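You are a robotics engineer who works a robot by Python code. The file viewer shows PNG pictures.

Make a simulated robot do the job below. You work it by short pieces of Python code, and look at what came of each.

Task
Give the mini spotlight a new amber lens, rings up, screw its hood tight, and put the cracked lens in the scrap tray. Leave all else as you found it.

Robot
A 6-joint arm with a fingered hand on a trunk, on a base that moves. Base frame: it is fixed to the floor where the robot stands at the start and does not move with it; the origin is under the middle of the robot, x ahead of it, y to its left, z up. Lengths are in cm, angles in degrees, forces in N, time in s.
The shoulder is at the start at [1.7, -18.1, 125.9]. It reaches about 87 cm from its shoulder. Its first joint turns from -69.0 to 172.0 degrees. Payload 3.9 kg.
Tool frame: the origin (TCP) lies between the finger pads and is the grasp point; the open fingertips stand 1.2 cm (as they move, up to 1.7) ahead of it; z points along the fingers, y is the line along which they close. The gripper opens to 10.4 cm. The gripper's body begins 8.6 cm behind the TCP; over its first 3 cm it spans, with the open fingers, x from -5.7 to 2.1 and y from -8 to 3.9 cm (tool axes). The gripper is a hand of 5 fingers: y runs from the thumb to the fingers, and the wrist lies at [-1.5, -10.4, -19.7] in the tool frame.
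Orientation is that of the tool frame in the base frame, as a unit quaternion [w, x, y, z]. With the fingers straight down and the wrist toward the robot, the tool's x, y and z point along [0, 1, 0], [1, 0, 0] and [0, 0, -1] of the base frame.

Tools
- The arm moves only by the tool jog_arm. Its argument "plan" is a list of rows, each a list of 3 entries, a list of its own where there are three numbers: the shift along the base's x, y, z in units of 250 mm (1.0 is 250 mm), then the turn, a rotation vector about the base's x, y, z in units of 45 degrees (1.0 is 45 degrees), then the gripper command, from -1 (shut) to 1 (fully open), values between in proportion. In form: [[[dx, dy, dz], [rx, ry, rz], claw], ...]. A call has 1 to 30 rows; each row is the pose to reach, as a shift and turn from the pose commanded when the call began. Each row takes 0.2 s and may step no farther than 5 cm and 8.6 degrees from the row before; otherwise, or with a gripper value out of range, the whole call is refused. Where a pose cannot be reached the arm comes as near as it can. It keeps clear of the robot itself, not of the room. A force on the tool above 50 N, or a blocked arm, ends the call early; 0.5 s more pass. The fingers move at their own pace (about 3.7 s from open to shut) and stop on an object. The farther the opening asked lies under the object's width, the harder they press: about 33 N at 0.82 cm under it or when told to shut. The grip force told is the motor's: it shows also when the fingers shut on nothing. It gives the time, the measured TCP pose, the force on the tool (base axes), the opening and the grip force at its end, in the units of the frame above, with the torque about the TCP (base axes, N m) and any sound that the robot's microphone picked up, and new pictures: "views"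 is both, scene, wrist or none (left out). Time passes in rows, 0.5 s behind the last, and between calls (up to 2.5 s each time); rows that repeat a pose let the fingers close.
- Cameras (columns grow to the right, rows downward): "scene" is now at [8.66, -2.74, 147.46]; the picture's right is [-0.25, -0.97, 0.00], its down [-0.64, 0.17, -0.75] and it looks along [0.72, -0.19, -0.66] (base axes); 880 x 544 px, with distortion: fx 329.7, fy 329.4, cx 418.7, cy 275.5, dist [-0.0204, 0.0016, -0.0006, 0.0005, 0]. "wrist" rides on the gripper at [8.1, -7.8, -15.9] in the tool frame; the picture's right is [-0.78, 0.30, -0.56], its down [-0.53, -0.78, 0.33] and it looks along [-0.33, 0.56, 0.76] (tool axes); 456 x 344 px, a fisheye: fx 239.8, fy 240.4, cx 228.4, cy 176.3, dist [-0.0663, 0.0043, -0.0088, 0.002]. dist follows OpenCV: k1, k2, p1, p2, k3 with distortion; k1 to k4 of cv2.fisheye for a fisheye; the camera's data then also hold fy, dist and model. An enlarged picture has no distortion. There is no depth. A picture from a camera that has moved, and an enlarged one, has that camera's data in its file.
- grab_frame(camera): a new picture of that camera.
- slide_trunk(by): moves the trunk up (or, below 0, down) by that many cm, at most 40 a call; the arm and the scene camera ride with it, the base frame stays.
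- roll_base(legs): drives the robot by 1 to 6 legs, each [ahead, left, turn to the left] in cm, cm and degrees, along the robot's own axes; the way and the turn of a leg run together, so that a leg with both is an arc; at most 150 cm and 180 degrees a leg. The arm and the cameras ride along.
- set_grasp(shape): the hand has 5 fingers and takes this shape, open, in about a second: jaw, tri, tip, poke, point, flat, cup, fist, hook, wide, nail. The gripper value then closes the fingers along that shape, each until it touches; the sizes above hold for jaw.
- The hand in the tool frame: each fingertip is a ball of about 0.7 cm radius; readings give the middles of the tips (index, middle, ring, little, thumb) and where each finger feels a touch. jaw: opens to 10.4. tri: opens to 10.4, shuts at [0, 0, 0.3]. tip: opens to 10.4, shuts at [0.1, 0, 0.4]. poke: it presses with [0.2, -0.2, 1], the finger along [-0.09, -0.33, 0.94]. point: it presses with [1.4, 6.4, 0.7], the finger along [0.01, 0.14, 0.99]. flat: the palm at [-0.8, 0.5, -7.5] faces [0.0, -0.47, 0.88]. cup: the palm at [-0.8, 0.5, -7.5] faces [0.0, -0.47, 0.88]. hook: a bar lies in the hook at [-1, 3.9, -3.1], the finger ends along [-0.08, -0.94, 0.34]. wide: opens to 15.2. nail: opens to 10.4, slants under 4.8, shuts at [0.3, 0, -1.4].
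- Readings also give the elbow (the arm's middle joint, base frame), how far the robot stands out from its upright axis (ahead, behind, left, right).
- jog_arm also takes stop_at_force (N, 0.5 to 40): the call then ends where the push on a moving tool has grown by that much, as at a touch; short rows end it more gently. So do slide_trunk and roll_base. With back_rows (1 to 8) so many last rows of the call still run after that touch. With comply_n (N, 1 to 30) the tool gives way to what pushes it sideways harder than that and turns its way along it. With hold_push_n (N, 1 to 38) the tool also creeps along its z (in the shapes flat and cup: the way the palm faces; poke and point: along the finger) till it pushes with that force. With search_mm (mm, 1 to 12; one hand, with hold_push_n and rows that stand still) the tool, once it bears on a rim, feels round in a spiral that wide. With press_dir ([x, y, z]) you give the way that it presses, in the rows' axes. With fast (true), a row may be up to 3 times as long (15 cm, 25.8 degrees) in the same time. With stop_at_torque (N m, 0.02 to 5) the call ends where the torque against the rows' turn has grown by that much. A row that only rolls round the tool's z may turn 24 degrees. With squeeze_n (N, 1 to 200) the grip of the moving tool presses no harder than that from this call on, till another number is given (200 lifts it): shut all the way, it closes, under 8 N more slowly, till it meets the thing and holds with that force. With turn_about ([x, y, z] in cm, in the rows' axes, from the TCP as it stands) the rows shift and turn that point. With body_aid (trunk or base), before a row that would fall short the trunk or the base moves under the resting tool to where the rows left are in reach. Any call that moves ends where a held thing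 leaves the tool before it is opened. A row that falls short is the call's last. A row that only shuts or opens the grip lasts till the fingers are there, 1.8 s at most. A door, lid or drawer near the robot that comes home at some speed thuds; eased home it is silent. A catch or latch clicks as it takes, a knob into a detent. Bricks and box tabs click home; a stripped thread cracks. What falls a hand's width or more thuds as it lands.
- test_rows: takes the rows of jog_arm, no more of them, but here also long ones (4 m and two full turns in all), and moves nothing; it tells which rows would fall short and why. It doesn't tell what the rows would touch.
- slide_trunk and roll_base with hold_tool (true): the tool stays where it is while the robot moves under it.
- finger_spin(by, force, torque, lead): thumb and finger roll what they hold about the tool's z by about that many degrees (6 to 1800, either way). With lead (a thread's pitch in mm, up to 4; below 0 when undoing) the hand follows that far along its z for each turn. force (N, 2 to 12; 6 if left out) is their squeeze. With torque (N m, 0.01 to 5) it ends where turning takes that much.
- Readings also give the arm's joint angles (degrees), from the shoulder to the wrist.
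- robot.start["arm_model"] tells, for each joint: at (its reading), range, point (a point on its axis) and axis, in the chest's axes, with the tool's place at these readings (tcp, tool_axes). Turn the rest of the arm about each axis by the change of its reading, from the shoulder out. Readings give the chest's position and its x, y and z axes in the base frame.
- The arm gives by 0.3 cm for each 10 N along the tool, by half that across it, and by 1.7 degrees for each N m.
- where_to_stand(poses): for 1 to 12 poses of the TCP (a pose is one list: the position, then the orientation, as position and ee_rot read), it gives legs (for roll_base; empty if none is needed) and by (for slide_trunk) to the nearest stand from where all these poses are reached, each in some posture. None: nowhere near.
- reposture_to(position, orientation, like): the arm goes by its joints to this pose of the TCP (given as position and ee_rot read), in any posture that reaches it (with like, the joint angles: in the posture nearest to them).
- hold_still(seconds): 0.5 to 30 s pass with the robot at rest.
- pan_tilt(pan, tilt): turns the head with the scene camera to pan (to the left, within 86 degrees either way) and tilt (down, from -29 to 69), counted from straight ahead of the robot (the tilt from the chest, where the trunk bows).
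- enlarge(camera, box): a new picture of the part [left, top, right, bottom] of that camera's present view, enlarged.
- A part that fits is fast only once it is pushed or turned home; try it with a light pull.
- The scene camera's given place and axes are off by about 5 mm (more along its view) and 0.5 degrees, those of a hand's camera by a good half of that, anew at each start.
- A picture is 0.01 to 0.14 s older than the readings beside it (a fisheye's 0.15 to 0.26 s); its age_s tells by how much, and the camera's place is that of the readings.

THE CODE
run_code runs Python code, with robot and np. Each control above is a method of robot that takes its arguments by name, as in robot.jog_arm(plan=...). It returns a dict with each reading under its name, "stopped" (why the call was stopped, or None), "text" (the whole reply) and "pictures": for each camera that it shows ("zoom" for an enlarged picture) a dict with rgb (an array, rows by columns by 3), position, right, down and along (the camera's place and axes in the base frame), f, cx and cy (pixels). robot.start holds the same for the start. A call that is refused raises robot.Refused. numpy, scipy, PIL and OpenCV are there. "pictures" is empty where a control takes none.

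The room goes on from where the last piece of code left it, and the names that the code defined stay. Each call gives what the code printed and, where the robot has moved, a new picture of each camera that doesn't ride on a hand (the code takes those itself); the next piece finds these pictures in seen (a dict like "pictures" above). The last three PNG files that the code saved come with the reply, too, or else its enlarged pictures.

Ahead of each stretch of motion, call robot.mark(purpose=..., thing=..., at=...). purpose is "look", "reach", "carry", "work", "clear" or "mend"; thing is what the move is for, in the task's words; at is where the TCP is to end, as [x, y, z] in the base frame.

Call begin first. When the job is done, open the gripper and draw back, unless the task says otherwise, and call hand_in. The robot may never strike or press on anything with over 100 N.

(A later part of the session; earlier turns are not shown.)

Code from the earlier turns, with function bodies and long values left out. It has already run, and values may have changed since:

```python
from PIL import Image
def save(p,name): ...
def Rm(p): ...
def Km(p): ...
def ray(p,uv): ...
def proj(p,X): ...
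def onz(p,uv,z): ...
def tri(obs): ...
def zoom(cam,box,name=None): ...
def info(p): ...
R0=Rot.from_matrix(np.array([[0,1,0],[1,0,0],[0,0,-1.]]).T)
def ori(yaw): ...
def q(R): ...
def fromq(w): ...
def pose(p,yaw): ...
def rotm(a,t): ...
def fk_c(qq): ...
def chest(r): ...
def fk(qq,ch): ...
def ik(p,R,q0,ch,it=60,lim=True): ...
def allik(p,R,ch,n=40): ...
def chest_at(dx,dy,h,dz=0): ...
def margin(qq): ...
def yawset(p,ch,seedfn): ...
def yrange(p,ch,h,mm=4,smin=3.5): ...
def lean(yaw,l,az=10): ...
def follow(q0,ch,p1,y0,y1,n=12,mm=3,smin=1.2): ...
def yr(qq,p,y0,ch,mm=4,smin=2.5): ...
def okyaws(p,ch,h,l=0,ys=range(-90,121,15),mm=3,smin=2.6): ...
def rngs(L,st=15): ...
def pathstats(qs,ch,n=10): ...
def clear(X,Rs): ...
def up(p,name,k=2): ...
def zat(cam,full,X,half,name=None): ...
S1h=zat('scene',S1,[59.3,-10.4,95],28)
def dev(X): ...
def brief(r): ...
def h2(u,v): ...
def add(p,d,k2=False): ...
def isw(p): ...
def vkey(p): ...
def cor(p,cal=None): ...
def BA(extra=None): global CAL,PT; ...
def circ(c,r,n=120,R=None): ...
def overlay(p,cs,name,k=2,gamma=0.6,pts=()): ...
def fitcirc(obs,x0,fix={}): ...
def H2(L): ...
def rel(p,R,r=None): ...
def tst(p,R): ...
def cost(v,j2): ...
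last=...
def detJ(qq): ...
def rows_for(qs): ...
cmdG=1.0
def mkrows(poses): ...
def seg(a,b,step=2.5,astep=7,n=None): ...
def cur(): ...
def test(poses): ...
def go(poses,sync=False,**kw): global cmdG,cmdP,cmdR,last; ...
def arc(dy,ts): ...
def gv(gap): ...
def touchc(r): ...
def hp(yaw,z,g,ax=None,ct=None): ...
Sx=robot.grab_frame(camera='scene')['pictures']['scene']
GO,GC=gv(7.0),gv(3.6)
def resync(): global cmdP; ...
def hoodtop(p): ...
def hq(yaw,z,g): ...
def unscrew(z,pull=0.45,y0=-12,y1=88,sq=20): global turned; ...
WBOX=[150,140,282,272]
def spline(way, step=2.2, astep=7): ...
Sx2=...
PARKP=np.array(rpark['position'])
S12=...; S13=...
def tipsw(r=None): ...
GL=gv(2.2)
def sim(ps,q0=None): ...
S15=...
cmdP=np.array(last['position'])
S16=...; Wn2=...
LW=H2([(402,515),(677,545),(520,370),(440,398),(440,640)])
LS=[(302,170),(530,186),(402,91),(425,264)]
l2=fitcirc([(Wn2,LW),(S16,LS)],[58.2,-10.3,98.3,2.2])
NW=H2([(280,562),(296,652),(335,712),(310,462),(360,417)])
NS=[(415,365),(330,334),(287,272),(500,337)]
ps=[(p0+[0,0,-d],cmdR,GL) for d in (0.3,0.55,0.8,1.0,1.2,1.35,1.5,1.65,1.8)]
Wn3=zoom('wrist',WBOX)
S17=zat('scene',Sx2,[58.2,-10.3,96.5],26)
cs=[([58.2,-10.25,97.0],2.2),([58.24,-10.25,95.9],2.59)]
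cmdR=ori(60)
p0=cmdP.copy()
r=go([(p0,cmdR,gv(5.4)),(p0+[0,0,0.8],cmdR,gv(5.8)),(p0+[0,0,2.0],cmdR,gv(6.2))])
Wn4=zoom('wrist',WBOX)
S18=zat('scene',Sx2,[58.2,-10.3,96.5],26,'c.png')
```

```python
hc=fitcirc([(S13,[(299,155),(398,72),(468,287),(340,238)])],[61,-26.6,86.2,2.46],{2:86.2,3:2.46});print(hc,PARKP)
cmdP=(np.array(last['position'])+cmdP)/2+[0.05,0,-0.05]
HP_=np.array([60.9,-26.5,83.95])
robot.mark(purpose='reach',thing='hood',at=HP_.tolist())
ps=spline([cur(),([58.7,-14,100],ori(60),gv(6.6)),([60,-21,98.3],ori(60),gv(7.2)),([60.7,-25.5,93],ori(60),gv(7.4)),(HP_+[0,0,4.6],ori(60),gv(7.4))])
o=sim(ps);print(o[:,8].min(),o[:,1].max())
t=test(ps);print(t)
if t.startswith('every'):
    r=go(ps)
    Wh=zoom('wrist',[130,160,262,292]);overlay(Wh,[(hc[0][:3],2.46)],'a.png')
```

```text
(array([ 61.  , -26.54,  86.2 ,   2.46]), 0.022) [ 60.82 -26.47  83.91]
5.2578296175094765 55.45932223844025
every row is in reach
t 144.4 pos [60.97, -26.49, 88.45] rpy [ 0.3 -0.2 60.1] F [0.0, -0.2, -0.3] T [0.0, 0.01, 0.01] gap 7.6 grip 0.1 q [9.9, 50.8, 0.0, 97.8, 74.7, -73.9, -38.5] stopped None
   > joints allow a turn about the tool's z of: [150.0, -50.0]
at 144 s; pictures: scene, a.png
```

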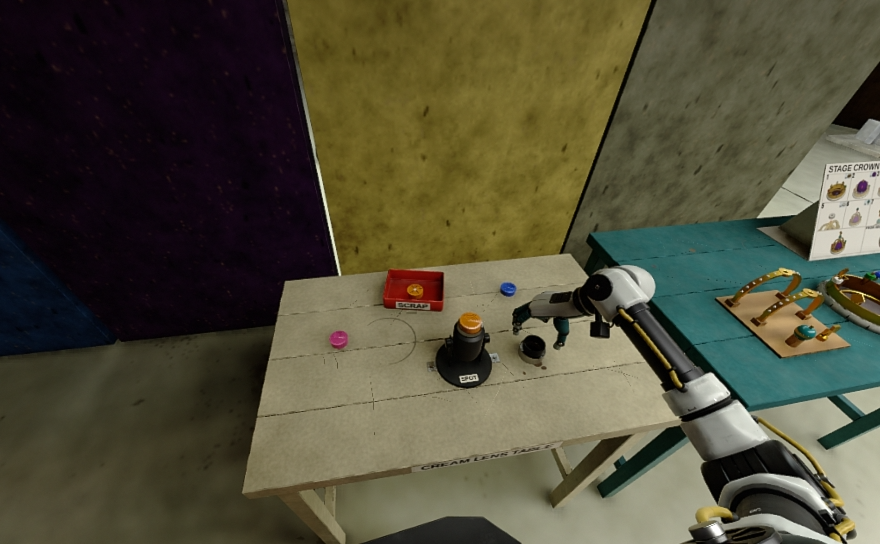

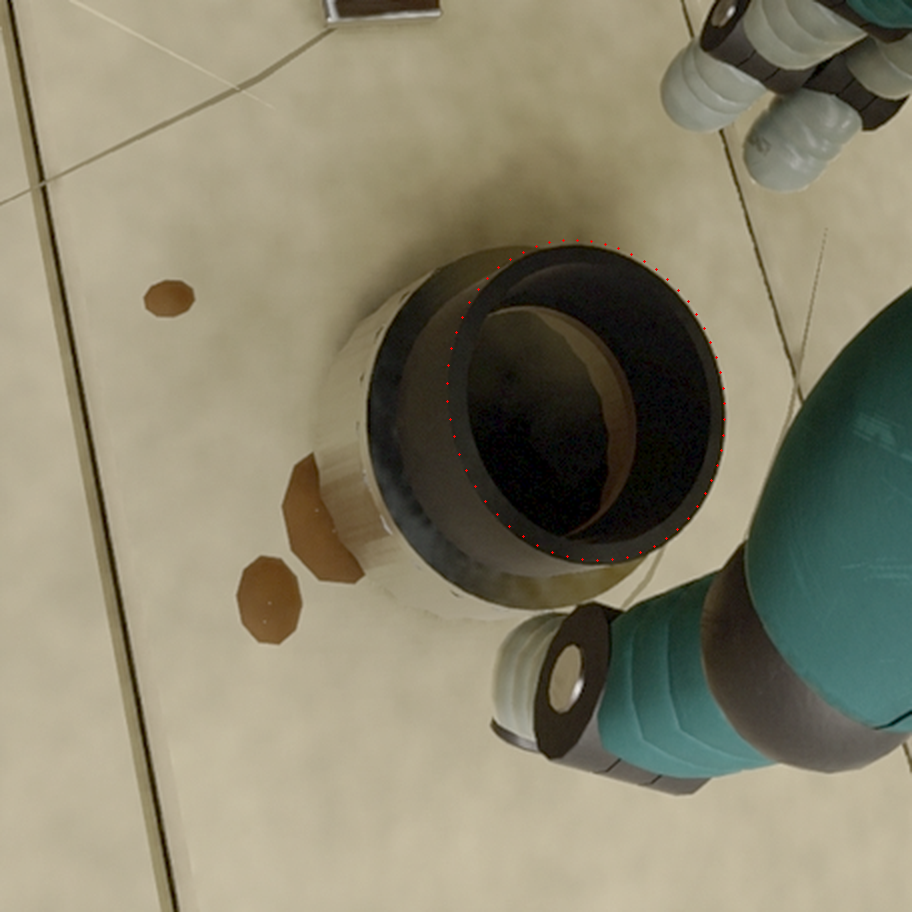

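```python
cmdP=np.array(last['position']);HP_=np.array([61.0,-26.45,83.85])
ps=[(HP_+[0,0,d],ori(60),gv(7.2)) for d in (3.0,1.6,0.6,0)]+[(HP_,ori(60),GC)]
r=go(ps,squeeze_n=20);print(r['fingertips'],touchc(r))
if not r['stopped'] and touchc(r) is not None:
    AXH=np.array([58.2,-10.27])
    robot.mark(purpose='carry',thing='hood',at=[*AXH.tolist(),97.4])
    lift=[(cmdP+[0,0,dz],cmdR,GC) for dz in (0.6,2.0)]
    ps=lift+spline([lift[-1],([60.9,-25.8,92],ori(62),GC),([60,-21,98.6],ori(68),GC),([58.7,-14.5,100.4],ori(75),GC),hp(80,99.7,GC,AXH,np.array([-0.1,-0.15,0]))])
    t=test(ps);print(t)
    if t.startswith('every'):
        r=go(ps);print(touchc(r))
    Wh2=zoom('wrist',WBOX);overlay(Wh2,[],'a.png')
    S19=zat('scene',Sx2,[58.2,-10.3,98],32);overlay(S19,[],'b.png',1)
```

```text
t 146.8 pos [60.94, -26.65, 83.71] rpy [ 0.1 -0.1 60.1] F [0.4, 0.3, 0.1] T [0.01, 0.0, -0.03] gap 4.91 grip 20.0 q [9.6, 45.2, 0.0, 92.0, 70.7, -72.4, -44.5] stopped None
   > touch: [[0.69, 2.68, 0.37], [-0.85, 2.7, 0.39], -, -, [0.11, -3.04, 0.22]]
   > joints allow a turn about the tool's z of: [170.0, -60.0]
[[0.88, 3.15, 0.42], [-0.89, 3.14, 0.46], [-2.44, -0.65, -5.99], [-3.54, -0.86, -6.66], [0.0, -3.46, 0.32]] (array([-0.12, -0.13,  0.33]), np.float64(2.92), array([ 60.98, -26.82,  83.38]))
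every row is in reach
t 150.1 pos [58.15, -9.88, 99.61] rpy [ 0.1  0.  79.9] F [-0.6, 0.3, -0.4] T [0.03, 0.0, -0.04] gap 4.84 grip 20.0 q [29.3, 26.1, 0.0, 112.3, 64.0, -108.7, -33.1] stopped None
   > touch: [[0.81, 2.67, 0.34], [-0.83, 2.65, 0.35], -, -, [0.11, -3.12, 0.38]]
   > joints allow a turn about the tool's z of: [90.0, -10.0]
(array([ 0.02, -0.17,  0.36]), np.float64(2.95), array([ 58.09, -10.05,  99.25]))
at 150 s; pictures: scene, a.png, b.png
```

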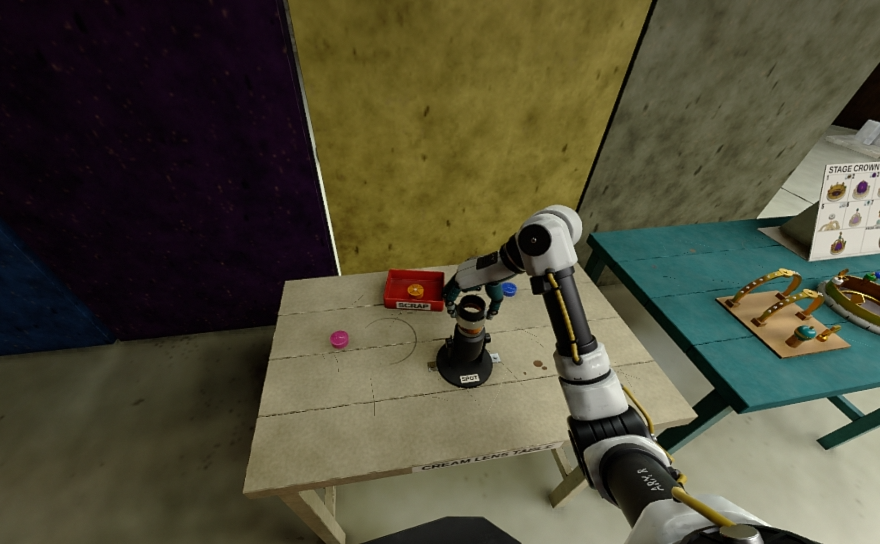

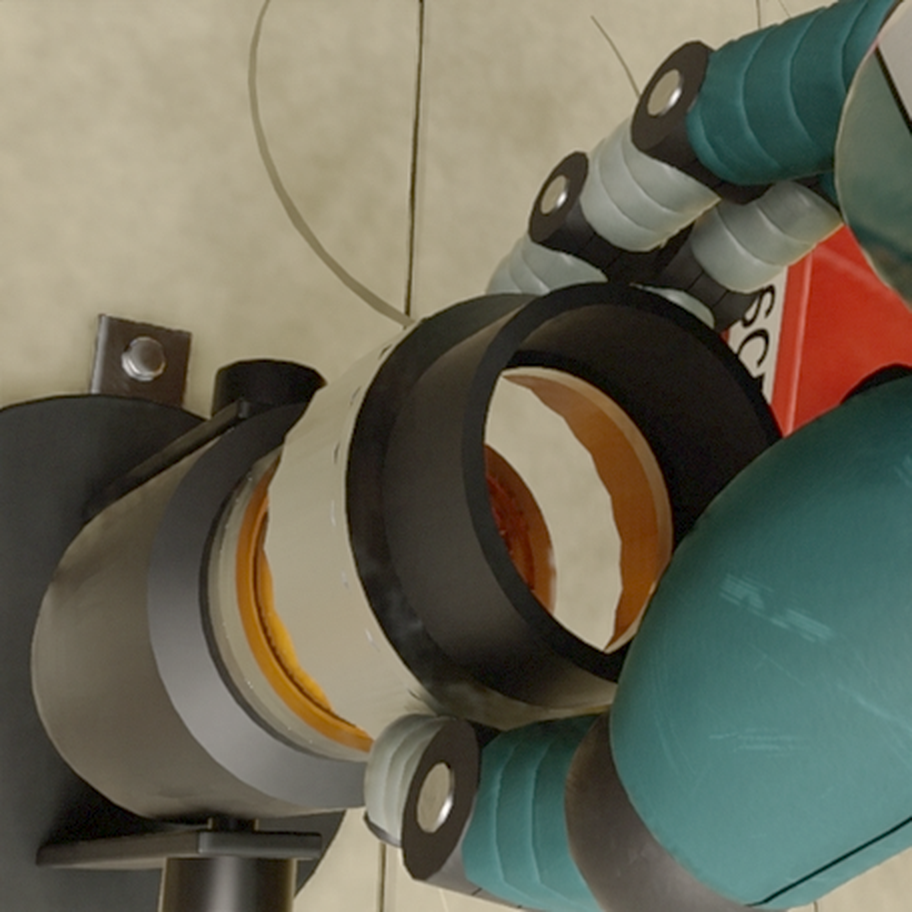

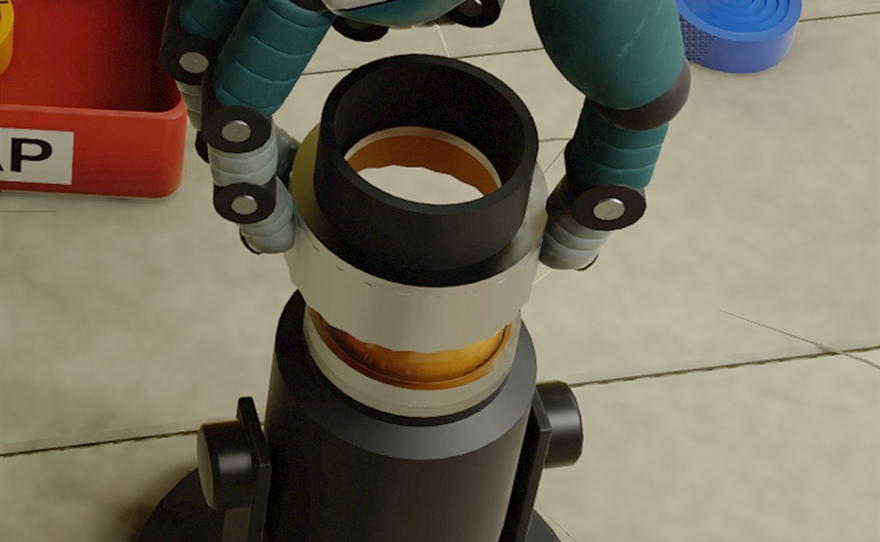

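```python
from scipy.ndimage import map_coordinates, gaussian_filter
def snap(p,c,r,angs,R=None,w=5):
    # snap the projected circle to the strongest nearby edge
    im=gaussian_filter((p['rgb']/255.)**0.5,(0.7,0.7,0));cp=cor(p);out=[]
    for a in np.radians(angs):
        v=np.array([[np.cos(a),np.sin(a),0],[np.cos(a+.01),np.sin(a+.01),0]])*r
        if R is not None:v=R.apply(v)
        u,u2=proj(cp,np.array(c)+v);t=(u2-u)/np.linalg.norm(u2-u);n=np.array([-t[1],t[0]])
        s=np.arange(-w,w+.01,.25);P=u+s[:,None]*n
        pr=np.array([map_coordinates(im[...,k],[P[:,1],P[:,0]],order=1) for k in range(3)])
        g=np.linalg.norm(np.gradient(pr,axis=1),axis=0);g=np.convolve(g,np.ones(5)/5,'same');i=g.argmax();out.append(P[i])
    return out
NW=H2([(236,580),(255,660),(300,718),(360,749),(250,500)]);NS=[(410,389),(340,362),(480,372)]
nw=fitcirc([(Wh2,NW)],[58.2,-10.3,95.9,2.59],{2:95.9,3:2.59});ns=fitcirc([(S19,NS)],[58.2,-10.3,95.9,2.59],{2:95.9,3:2.59});print(nw,ns)
nw=fitcirc([(Wh2,snap(Wh2,nw[0][:3],2.59,range(150,250,8),w=3))],nw[0],{2:95.9,3:2.59});ns=fitcirc([(S19,snap(S19,ns[0][:3],2.59,range(120,215,8),w=4))],ns[0],{2:95.9,3:2.59});print(nw,ns)
bs=fitcirc([(S15,[(226,280),(574,312),(422,438),(300,395),(530,399)])],[58.24,-10.25,94.4,3.2],{0:58.24,1:-10.245});print('body',bs)
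bw=fitcirc([(Wh2,H2([(148,585),(180,705),(260,790),(340,809),(180,472),(240,420)]))],bs[0],{2:bs[0][2],3:bs[0][3]});b2=fitcirc([(S19,[(274,345),(537,365),(412,459),(330,430),(490,438)])],bs[0],{2:bs[0][2],3:bs[0][3]});print(bw,b2)
HW=H2([(463,440),(605,281),(490,348),(480,535),(545,640),(745,370)]);HS=[(320,125),(538,133),(420,54),(437,215)]
CW=H2([(345,480),(365,590),(408,678),(372,382),(425,318)]);CS=[(420,286),(291,190),(549,200)]
for z in [101.9,102.0,102.1,102.2]:
    print(z,fitcirc([(Wh2,HW)],[58.2,-10.3,102,2.46],{2:z,3:2.46}),fitcirc([(Wh2,CW)],[58.2,-10.3,102,2.95],{2:z-1.9,3:2.95}),'|',fitcirc([(S19,HS)],[58.2,-10.3,102,2.46],{2:z,3:2.46}),fitcirc([(S19,CS)],[58.2,-10.3,102,2.95],{2:z-1.9,3:2.95}))
print(fitcirc([(Wh2,HW)],[58.2,-10.3,102,2.46],{3:2.46}))
```

```text
(array([ 58.03, -10.09,  95.9 ,   2.59]), 0.013) (array([ 58.32, -10.1 ,  95.9 ,   2.59]), 0.026)
(array([ 58.02, -10.08,  95.9 ,   2.59]), 0.016) (array([ 58.29, -10.24,  95.9 ,   2.59]), 0.006)
body (array([ 58.24, -10.24,  94.21,   3.2 ]), 0.05)
(array([ 57.95, -10.11,  94.21,   3.2 ]), 0.038) (array([ 58.2 , -10.23,  94.21,   3.2 ]), 0.038)
101.9 (array([ 58.06,  -9.86, 101.9 ,   2.46]), 0.016) (array([ 58.02,  -9.94, 100.  ,   2.95]), 0.037) | (array([ 58.34,  -9.91, 101.9 ,   2.46]), 0.031) (array([ 58.33,  -9.9 , 100.  ,   2.95]), 0.031)
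102.0 (array([ 58.01,  -9.92, 102.  ,   2.46]), 0.014) (array([ 57.98,  -9.98, 100.1 ,   2.95]), 0.034) | (array([ 58.25,  -9.88, 102.  ,   2.46]), 0.026) (array([ 58.25,  -9.88, 100.1 ,   2.95]), 0.027)
102.1 (array([ 57.96,  -9.97, 102.1 ,   2.46]), 0.02) (array([ 57.94, -10.01, 100.2 ,   2.95]), 0.032) | (array([ 58.15,  -9.86, 102.1 ,   2.46]), 0.021) (array([ 58.16,  -9.86, 100.2 ,   2.95]), 0.022)
102.2 (array([ 57.91, -10.03, 102.2 ,   2.46]), 0.03) (array([ 57.9 , -10.05, 100.3 ,   2.95]), 0.029) | (array([ 58.06,  -9.84, 102.2 ,   2.46]), 0.016) (array([ 58.08,  -9.84, 100.3 ,   2.95]), 0.017)
(array([ 58.02,  -9.9 , 101.97,   2.46]), 0.013)
at 150 s; pictures: none, as the robot has not moved
```

```python
p0=cmdP+[-0.06,-0.29,0]
ps=[(p0+[0,0,-d],cmdR,GC) for d in (0.3,0.7,1.1,1.5,1.8,2.0,2.15,2.3,2.45,2.6,2.75)]
r=go(ps,stop_at_force=4);print(touchc(r))
Wh3=zoom('wrist',WBOX);overlay(Wh3,[],'a.png')
S20=zat('scene',Sx,[58.28,-10.13,96],28,'b.png');print(hoodtop(S20))
```

```text
t 152.6 pos [58.08, -10.22, 97.53] rpy [ 0.1 -0.3 79.8] F [2.8, 2.2, -1.6] T [-0.01, -0.01, 0.01] gap 4.76 grip 19.1 q [26.6, 26.4, 0.0, 111.3, 63.1, -105.9, -35.7] stopped stopped in row 10: the force on the tool changed by as much as was asked; the commanded pose now lies on the row's line, as far along as the tool got
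   > touch: [[0.72, 2.7, 0.43], [-0.71, 2.7, 0.41], -, -, [0.06, -2.96, 0.31]]
   > joints allow a turn about the tool's z of: [90.0, -20.0]
   > stopped in row 10: the force on the tool changed by as much as was asked; the commanded pose now lies on the row's line, as far along as the tool got
(array([ 0.  , -0.09,  0.38]), np.float64(2.88), array([ 58.06, -10.3 ,  97.15]))
385.7
at 153 s; pictures: scene, a.png, b.png
```

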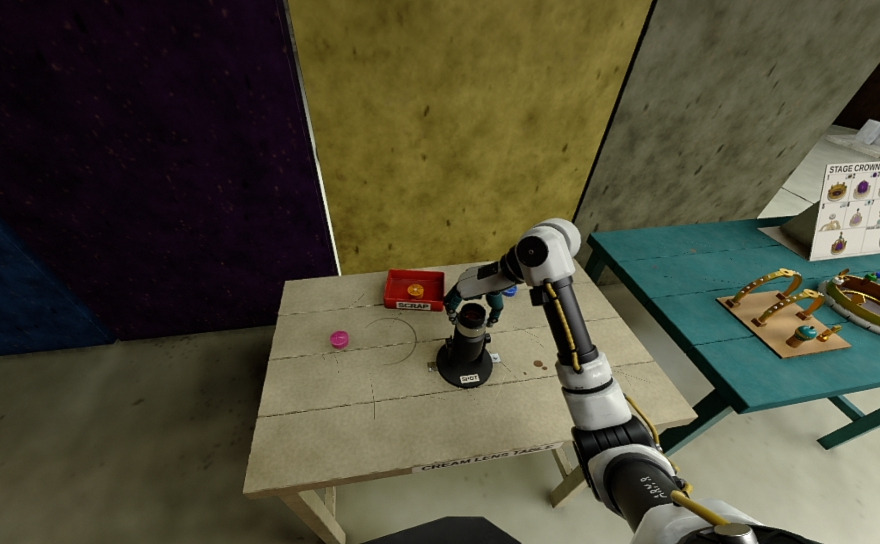

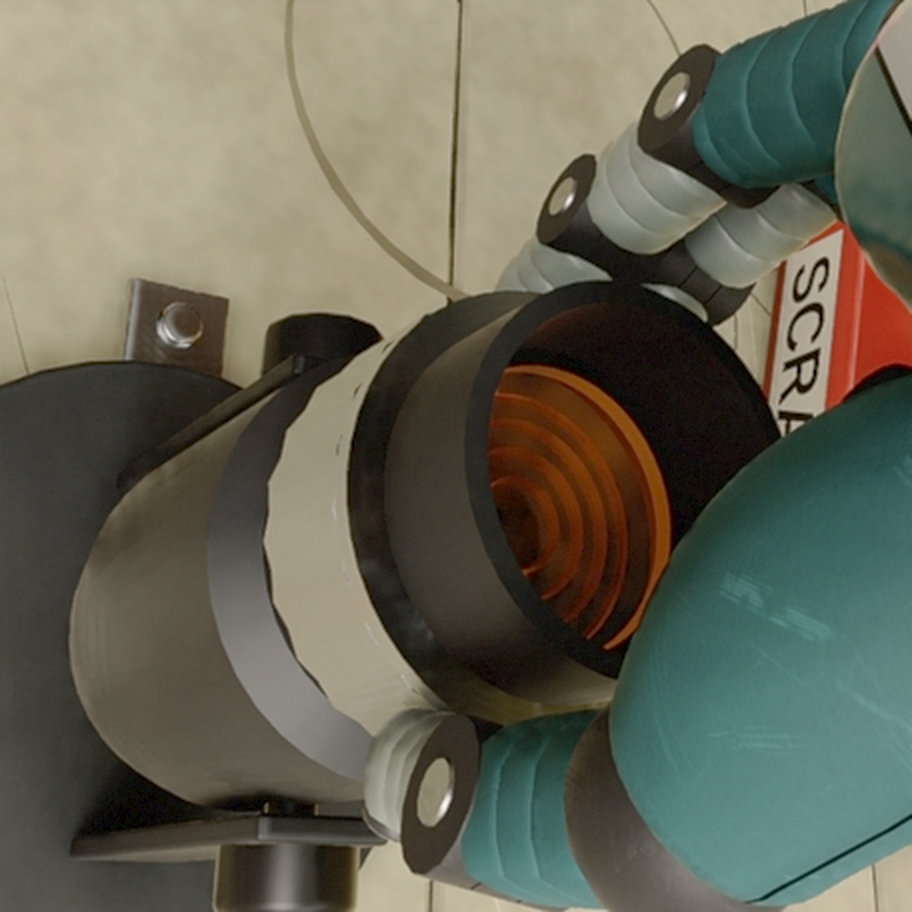

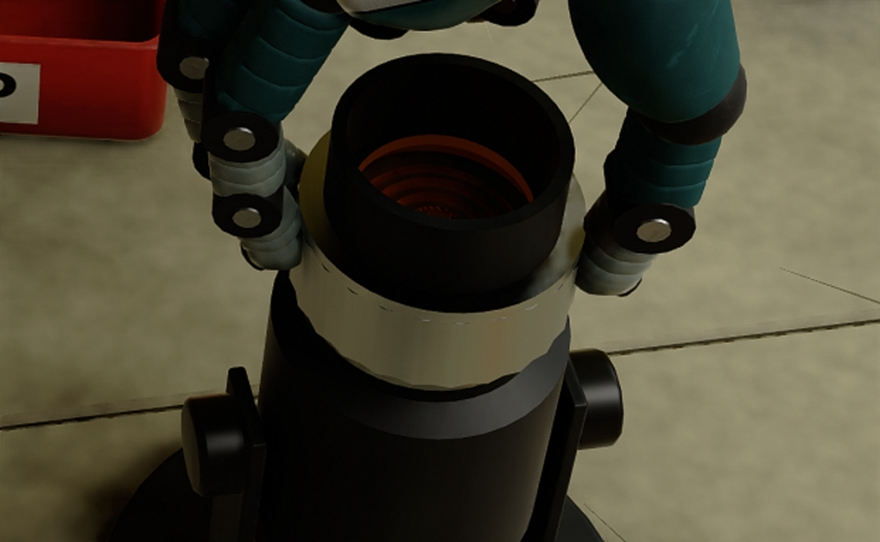

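```python
cmdR=ori(80);resync();print(cmdP)
A2=np.array([58.18,-10.32]);CT2=np.array([-0.1,-0.13,0]);TR2=np.array([-0.03,-0.12])
def hs(yaw,z,g): return hp(yaw,z,g,ax=A2+TR2*(88-yaw)/100,ct=CT2)
print(hs(80,0,0)[0],hs(-12,0,0)[0])
robot.mark(purpose='work',thing='hood',at=[58.2,-10.27,96.9])
z0=cmdP[2]-0.2
ps=[hs(80,z0,GC)]+[hs(y,z0-0.06*t,GC) for y,t in zip(np.linspace(80,-12,13)[1:],np.linspace(0,1,13)[1:])]
t=test(ps);print(t)
if t.startswith('every'):
    r=go(ps,stop_at_torque=0.4);print(touchc(r));screwed=92
    Wh4=zoom('wrist',WBOX);overlay(Wh4,[],'a.png')
```

```text
[ 58.01 -10.28  97.58]
[ 58.1  -10.18   0.  ] [ 58.3  -10.37   0.  ]
every row is in reach
t 155.6 pos [58.21, -10.38, 97.29] rpy [  0.1  -0.1 -12. ] F [0.4, 2.2, -1.8] T [0.03, -0.07, 0.04] gap 4.72 grip 19.8 q [21.6, -8.8, 0.0, 116.5, -25.4, -101.0, 15.4] stopped None
   > touch: [[0.74, 2.69, 0.39], [-0.8, 2.73, 0.45], -, -, [-0.02, -3.11, 0.33]]
   > joints allow a turn about the tool's z of: [0.0, -110.0]
(array([-0.1 , -0.15,  0.39]), np.float64(2.96), array([ 58.04, -10.45,  96.9 ]))
at 156 s; pictures: scene, a.png
```

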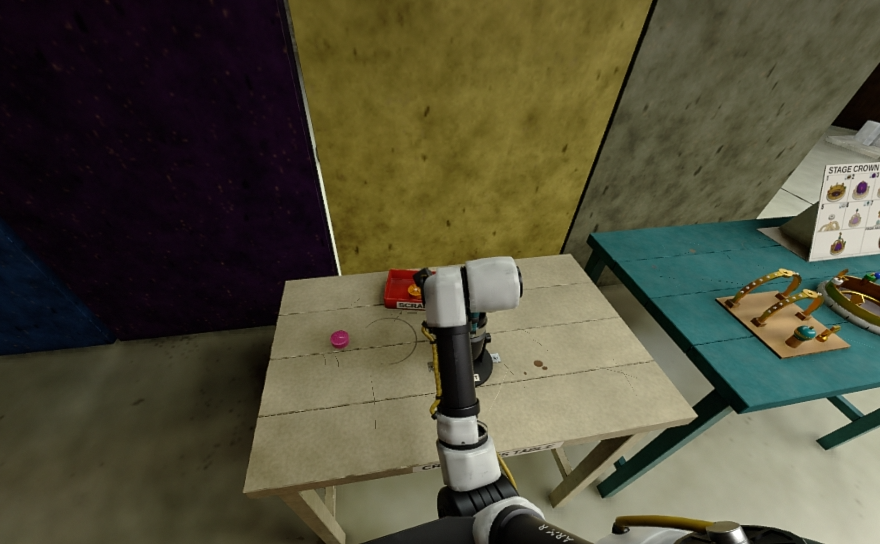

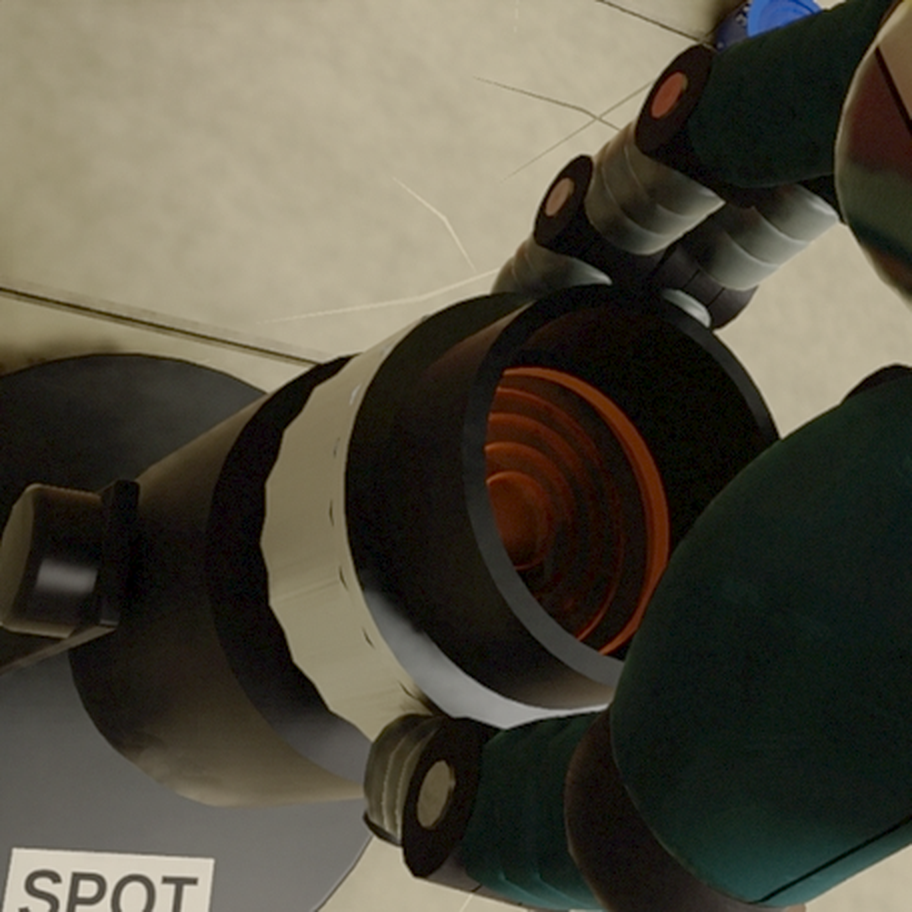

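```python
def zg(): return 97.45-0.2*screwed/360
def regrip(sq=20,gc=None):
    gc=GC if gc is None else gc
    z=zg()
    ps=[(cmdP,cmdR,GO)]+[hs(y,z,GO) for y in np.linspace(-12,88,13)[1:]]+[hs(88,z,gc)]
    r=go(ps,squeeze_n=sq)
    p=zat('scene',Sx,[58.28,-10.13,96],28,'b.png');h=hoodtop(p);print('screwed',screwed,'height px',h)
    return r,h
def stroke(tq=0.4,n=12,push=0.12):
    global screwed
    z=zg()
    ps=[hs(y,z-push*t,cmdG) for y,t in zip(np.linspace(88,-12,n+1)[1:],np.linspace(0,1,n+1)[1:]**0.6)]
    r=go(ps,stop_at_torque=tq)
    y=(fromq(r['ee_rot'])*R0.inv()).as_euler('xyz',degrees=True)[2];screwed+=88-y
    return r
r,h=regrip()
if not r['stopped'] and h<386.5:
    r=stroke()
    if not r['stopped']:
        r,h=regrip()
```

```text
t 160.5 pos [58.12, -10.2, 97.35] rpy [ 0.2  0.  87.9] F [0.6, 0.4, -0.2] T [-0.02, 0.02, 0.03] gap 4.87 grip 20.7 q [29.2, 25.2, 0.0, 107.7, 65.5, -110.2, -42.9] stopped None
   > touch: [[0.66, 2.82, 0.39], [-0.73, 2.77, 0.37], -, -, [-0.02, -2.94, 0.32]]
   > joints allow a turn about the tool's z of: [100.0, -10.0]
screwed 92 height px 382.9
t 163.4 pos [58.38, -10.44, 97.33] rpy [  0.2   0.3 -12.2] F [-1.0, 3.2, 1.0] T [0.03, 0.0, 0.04] gap 4.82 grip 19.7 q [21.8, -8.7, 0.0, 116.2, -25.3, -101.2, 15.8] stopped None
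   > touch: [[0.82, 2.76, 0.38], [-0.77, 2.66, 0.41], -, -, [0.17, -3.03, 0.27]]
   > joints allow a turn about the tool's z of: [0.0, -110.0]
t 168.3 pos [57.98, -10.17, 97.25] rpy [-0.   0.1 87.8] F [-1.0, -0.6, 0.2] T [-0.01, 0.05, -0.06] gap 4.87 grip 20.1 q [29.0, 25.1, 0.0, 107.9, 65.1, -110.0, -43.0] stopped None
   > touch: [[0.78, 2.57, 0.37], [-0.8, 2.74, 0.39], -, -, [0.0, -3.09, 0.26]]
   > joints allow a turn about the tool's z of: [100.0, -10.0]
screwed 192.17870101176499 height px 381.1
at 168 s; pictures: scene, b.png
```

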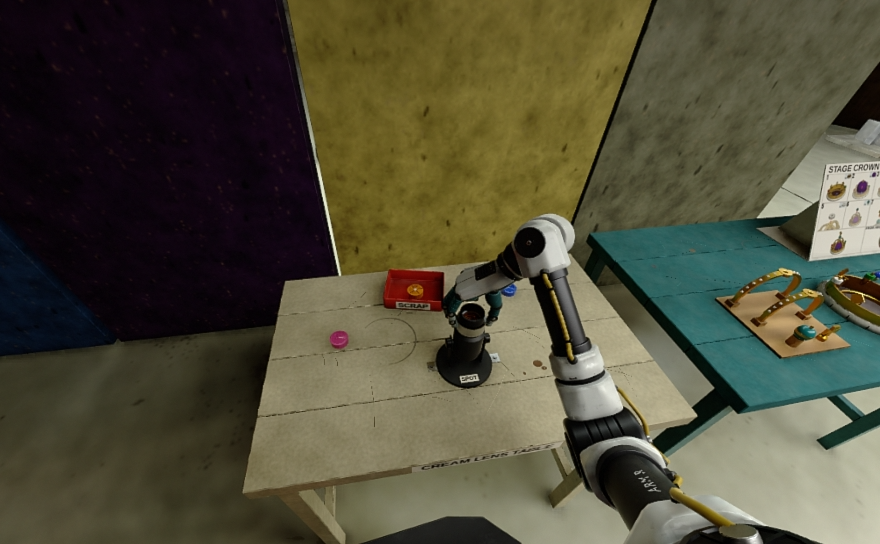

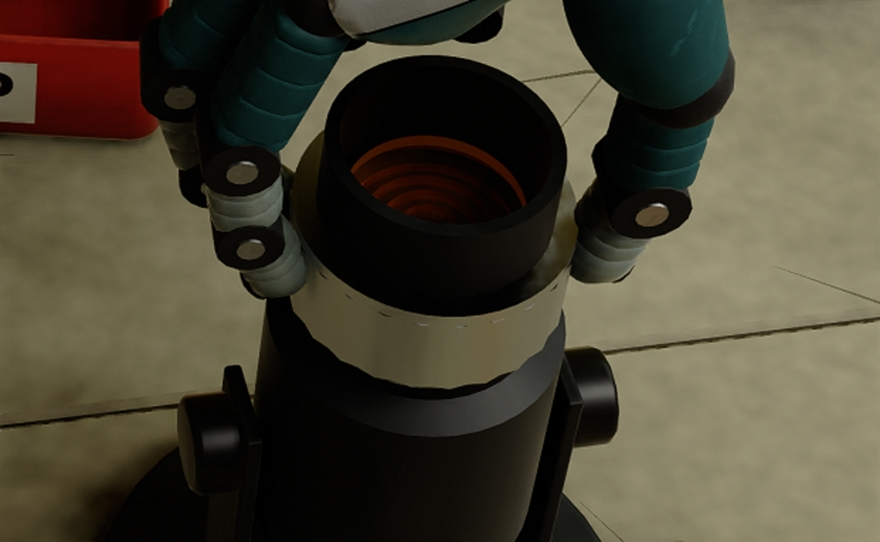

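```python
TR2=np.array([-0.04,-0.08])
for k in range(4):
    h0=h
    r=stroke()
    if r['stopped'] or np.linalg.norm(r['ft_force'])>14: break
    r,h=regrip()
    if r['stopped'] or not (0.5<h0-h<4): break
    cmdP=0.6*cmdP+0.4*(np.array(r['position'])-np.array(r['ft_force'])*0.025+[0.05,0,0.05])
```

```text
t 171.2 pos [58.3, -10.26, 97.18] rpy [  0.2   0.1 -12. ] F [-0.7, 3.0, 0.0] T [-0.03, -0.01, 0.03] gap 4.68 grip 19.8 q [21.6, -9.1, 0.0, 116.3, -25.6, -100.7, 15.8] stopped None
   > touch: [[0.82, 2.51, 0.37], [-0.75, 2.64, 0.38], -, -, [-0.09, -3.06, 0.21]]
   > joints allow a turn about the tool's z of: [0.0, -110.0]
t 176.1 pos [58.24, -10.25, 97.14] rpy [ 0.1  0.1 87.8] F [-0.8, -1.4, -0.4] T [-0.02, 0.02, 0.0] gap 4.82 grip 20.3 q [29.2, 25.1, 0.0, 107.5, 65.2, -110.1, -43.0] stopped None
   > touch: [[0.72, 2.8, 0.37], [-0.7, 2.78, 0.39], -, -, [0.01, -3.02, 0.29]]
   > joints allow a turn about the tool's z of: [100.0, -10.0]
screwed 292.1964969511342 height px 379.3
t 179.0 pos [58.22, -10.41, 97.21] rpy [ -0.2  -0.  -12. ] F [-1.0, 1.7, 0.7] T [0.05, 0.03, 0.05] gap 4.76 grip 19.5 q [21.5, -9.1, 0.0, 116.4, -25.9, -100.7, 15.4] stopped None
   > touch: [[0.71, 2.82, 0.34], [-0.79, 2.78, 0.46], -, -, [0.14, -3.03, 0.24]]
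   > joints allow a turn about the tool's z of: [0.0, -110.0]
t 183.9 pos [58.14, -10.21, 97.26] rpy [ 0.1 -0.2 88.1] F [0.7, 0.3, -0.5] T [0.02, 0.03, -0.03] gap 4.8 grip 20.0 q [29.1, 25.3, 0.0, 107.5, 65.5, -109.8, -43.1] stopped None
   > touch: [[0.84, 2.56, 0.43], [-0.8, 2.66, 0.47], -, -, [0.06, -3.2, 0.24]]
   > joints allow a turn about the tool's z of: [100.0, -10.0]
screwed 392.21448499096834 height px 377.5
t 186.8 pos [58.21, -10.28, 97.1] rpy [  0.   -0.2 -12.2] F [0.2, 0.5, 3.3] T [0.0, -0.06, 0.05] gap 4.7 grip 20.1 q [21.4, -9.1, 0.0, 116.3, -25.8, -100.4, 15.7] stopped None
   > touch: [[0.88, 2.64, 0.44], [-0.83, 2.68, 0.47], -, -, [0.0, -3.05, 0.36]]
   > joints allow a turn about the tool's z of: [0.0, -110.0]
t 191.7 pos [58.01, -10.31, 97.15] rpy [ 0.1  0.3 87.8] F [-0.9, -3.2, -0.2] T [0.0, -0.04, 0.02] gap 4.94 grip 20.3 q [29.0, 24.9, 0.0, 107.8, 64.9, -110.2, -43.1] stopped None
   > touch: [[0.72, 2.67, 0.45], [-0.78, 2.85, 0.39], -, -, [-0.01, -2.94, 0.31]]
   > joints allow a turn about the tool's z of: [100.0, -10.0]
screwed 492.39371441032233 height px 375.6
t 194.6 pos [58.28, -10.2, 97.01] rpy [  0.1   0.2 -11.9] F [-1.5, 2.9, 1.5] T [0.02, 0.01, 0.05] gap 4.75 grip 20.7 q [21.3, -9.0, 0.0, 116.4, -25.3, -100.7, 15.6] stopped None
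   > touch: [[0.74, 2.77, 0.37], [-0.79, 2.71, 0.38], -, -, [0.12, -2.85, 0.26]]
   > joints allow a turn about the tool's z of: [0.0, -110.0]
t 199.5 pos [57.95, -10.32, 97.07] rpy [ 0.3  0.1 88.1] F [-0.5, 0.7, 0.8] T [0.01, 0.0, -0.01] gap 4.88 grip 19.7 q [28.9, 25.1, 0.0, 107.5, 65.2, -110.0, -43.2] stopped None
   > touch: [[0.84, 2.57, 0.36], [-0.81, 2.72, 0.43], -, -, [0.06, -3.05, 0.33]]
   > joints allow a turn about the tool's z of: [100.0, -10.0]
screwed 592.250260753143 height px 373.8
at 199 s; pictures: scene, b.png
```

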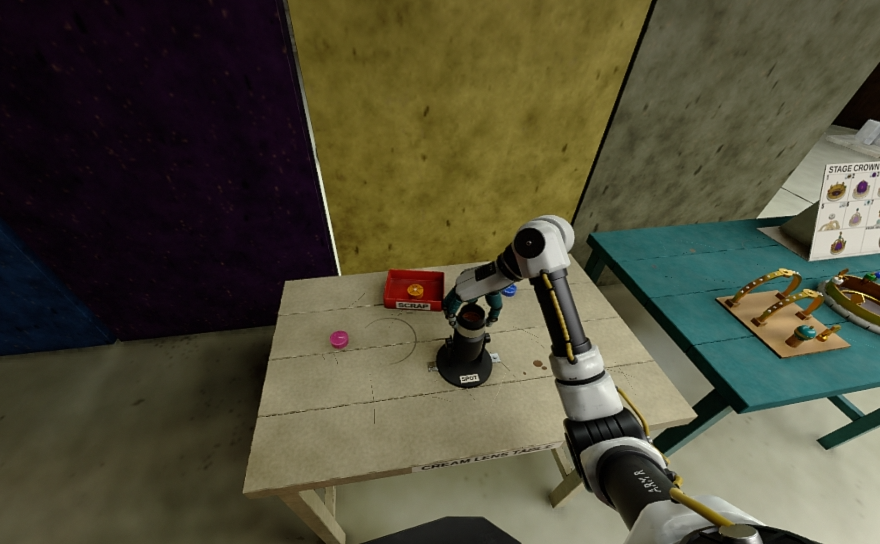

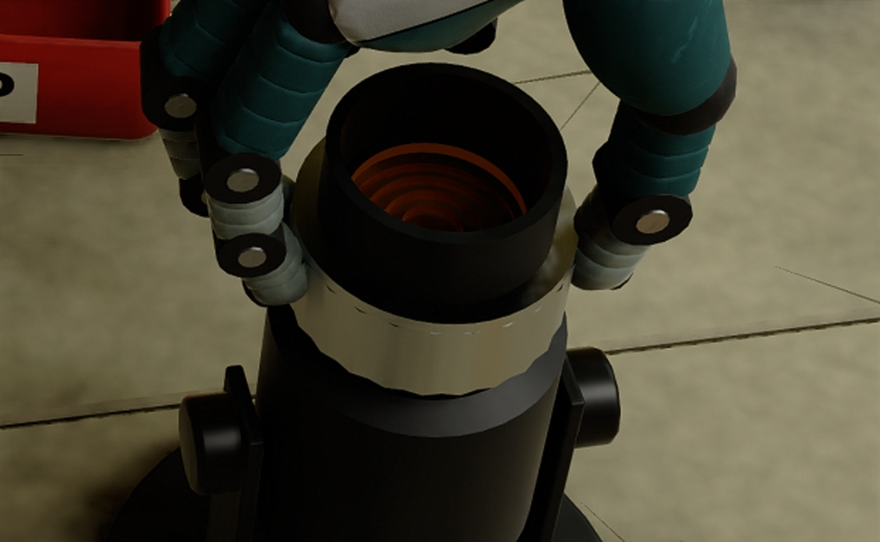

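```python
for k in range(4):
    h0=h
    r=stroke(tq=0.3)
    if r['stopped'] or np.linalg.norm(r['ft_force'])>14: break
    r,h=regrip(sq=26 if screwed>950 else 20)
    if r['stopped'] or not (0.5<h0-h<4): break
    cmdP=0.6*cmdP+0.4*(np.array(r['position'])-np.array(r['ft_force'])*0.025+[0.05,0,0.05])
print('original tight',hoodtop(S1h) , info(S1h))
```

```text
t 202.3 pos [58.24, -10.27, 97.08] rpy [ -0.1  -0.1 -11.9] F [0.5, 2.7, 1.8] T [-0.01, 0.01, 0.02] gap 4.69 grip 20.1 q [21.3, -9.1, 0.0, 116.2, -25.7, -100.2, 15.5] stopped None
   > touch: [[0.66, 2.6, 0.39], [-0.91, 2.63, 0.4], -, -, [-0.03, -3.0, 0.28]]
   > joints allow a turn about the tool's z of: [0.0, -110.0]
t 207.2 pos [58.19, -10.14, 97.0] rpy [ 0.2  0.1 87.9] F [-0.1, -1.9, -0.7] T [-0.07, -0.02, 0.0] gap 4.87 grip 19.9 q [28.9, 24.6, 0.0, 107.6, 64.6, -110.1, -43.4] stopped None
   > touch: [[0.73, 2.62, 0.48], [-0.79, 2.64, 0.35], -, -, [0.09, -3.11, 0.31]]
   > joints allow a turn about the tool's z of: [100.0, -10.0]
screwed 692.1069754717153 height px 371.8
t 210.2 pos [58.25, -10.27, 96.93] rpy [  0.2  -0.1 -11.9] F [3.0, -0.2, 0.3] T [0.03, 0.01, 0.06] gap 4.75 grip 19.7 q [21.1, -9.2, 0.0, 116.4, -25.7, -100.1, 15.5] stopped None
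   > touch: [[0.77, 2.71, 0.31], [-0.79, 2.64, 0.43], -, -, [0.18, -3.12, 0.3]]
   > joints allow a turn about the tool's z of: [0.0, -110.0]
t 215.1 pos [57.78, -10.18, 96.86] rpy [ 0.3 -0.1 87.9] F [-0.1, -1.3, 0.2] T [0.01, -0.02, -0.03] gap 4.77 grip 20.1 q [28.6, 25.2, 0.0, 107.7, 65.5, -109.5, -43.1] stopped None
   > touch: [[0.83, 2.62, 0.49], [-0.81, 2.7, 0.42], -, -, [0.02, -2.97, 0.29]]
   > joints allow a turn about the tool's z of: [100.0, -10.0]
screwed 791.9639708160785 height px 370.1
t 218.0 pos [58.35, -10.32, 96.77] rpy [  0.2  -0.3 -12.3] F [0.5, 3.5, 1.4] T [0.08, -0.04, 0.02] gap 4.63 grip 19.5 q [20.9, -9.2, 0.0, 116.2, -25.8, -99.8, 16.1] stopped None
   > touch: [[0.73, 2.54, 0.42], [-0.88, 2.7, 0.38], -, -, [0.09, -2.94, 0.28]]
   > joints allow a turn about the tool's z of: [0.0, -110.0]
t 223.7 pos [58.03, -10.33, 97.09] rpy [ 0.1  0.  87.8] F [0.8, -2.2, -0.2] T [0.01, -0.01, 0.03] gap 4.77 grip 20.0 q [29.0, 24.9, 0.0, 107.3, 64.9, -109.8, -43.5] stopped None
   > touch: [[0.87, 2.75, 0.45], [-0.86, 2.73, 0.43], -, -, [0.06, -2.97, 0.29]]
   > joints allow a turn about the tool's z of: [100.0, -10.0]
screwed 892.215627700841 height px 368.0
t 226.5 pos [58.36, -10.36, 96.7] rpy [  0.4  -0.3 -11.8] F [1.3, -2.8, 4.6] T [0.0, 0.0, 0.04] gap 4.72 grip 20.2 q [20.9, -9.1, 0.0, 116.3, -25.4, -99.8, 15.7] stopped None
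   > touch: [[0.78, 2.71, 0.46], [-0.77, 2.65, 0.43], -, -, [0.03, -3.0, 0.28]]
   > joints allow a turn about the tool's z of: [0.0, -110.0]
t 232.7 pos [58.23, -10.25, 96.75] rpy [ 0.1  0.  87.8] F [0.3, -2.1, -0.4] T [0.02, 0.02, -0.02] gap 4.61 grip 25.7 q [28.9, 24.9, 0.0, 107.0, 64.9, -109.6, -43.6] stopped None
   > touch: [[0.78, 2.73, 0.38], [-0.71, 2.78, 0.23], -, -, [0.01, -2.99, 0.25]]
   > joints allow a turn about the tool's z of: [100.0, -10.0]
screwed 991.984346521008 height px 366.4
{'position': array([ 15.28,  -0.33, 147.46]), 'right': array([ 0.02, -1.  ,  0.  ]), 'down': array([-0.66, -0.02, -0.75]), 'along': array([ 0.75,  0.01, -0.66]), 'f': 3176.6, 'cx': -74.6, 'cy': -207.4, 'age_s': 0.114} (542, 880, 3)
original tight 363.9 None
at 233 s; pictures: scene, b.png
```

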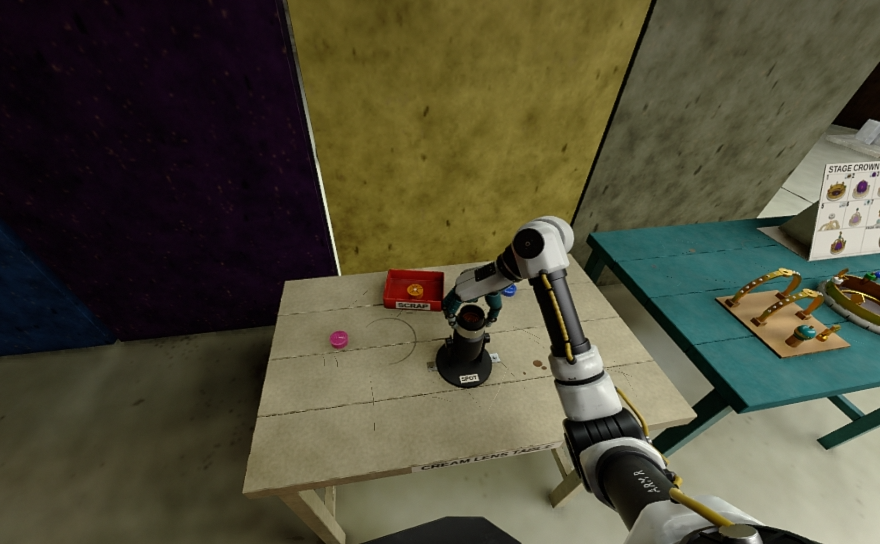

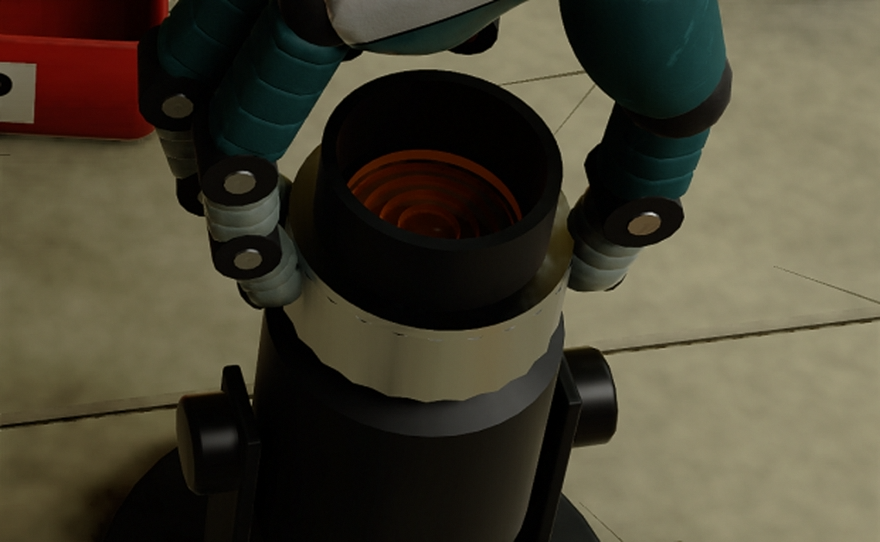

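```python
r=stroke(tq=0.35,n=20,push=0.08);print(screwed,r['text'])
Wt0=zoom('wrist',WBOX);overlay(Wt0,[],'a.png')
```

```text
t 237.1 pos [58.23, -10.25, 96.71] rpy [ -0.1  -0.3 -11.8] F [0.0, -1.6, -0.5] T [0.0, -0.05, 0.22] gap 4.37 grip 26.4 q [20.8, -9.4, 0.0, 116.2, -26.0, -99.7, 15.3] stopped None
   > touch: [[0.82, 2.7, 0.37], [-0.84, 2.81, 0.43], -, -, [-0.31, -2.92, 0.36]]
   > joints allow a turn about the tool's z of: [0.0, -110.0]
1091.7520466885906 clock: 237.1
position: [58.23, -10.25, 96.71]
ee_rot: [0.002, 0.776, 0.631, 0.001]
ft_force: [0.0, -1.6, -0.5]
ft_torque: [0.0, -0.05, 0.22]
finger_gap: 4.37
grasp_force: 26.4
shape: tri
fingertips: [[0.89, 3.04, 0.37], [-0.84, 3.16, 0.41], [-2.46, -0.48, -6.49], [-3.7, -0.46, -7.03], [-0.16, -3.49, 0.35]]
touch: [[0.82, 2.7, 0.37], [-0.84, 2.81, 0.43], -, -, [-0.31, -2.92, 0.36]]
joint angles: [20.8, -9.4, 0.0, 116.2, -26.0, -99.7, 15.3]
elbow: [24.19, -8.2, 96.33]
joints allow a turn about the tool's z of: [0.0, -110.0]
trunk travel left (down, up): [-36.3, 9.4]
robot x, y, heading: [5.98, -0.01, 16.0]
stands out: [53.0, 32.6, 28.4, 30.7]
chest position: [4.14, -0.87, 126.05]
chest axes: [[0.9611, 0.2751, -0.0256], [-0.2752, 0.9614, 0.0017], [0.0251, 0.0054, 0.9997]]
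head pan, tilt: [-14.7, 40.2]
at 237 s; pictures: scene, a.png
```

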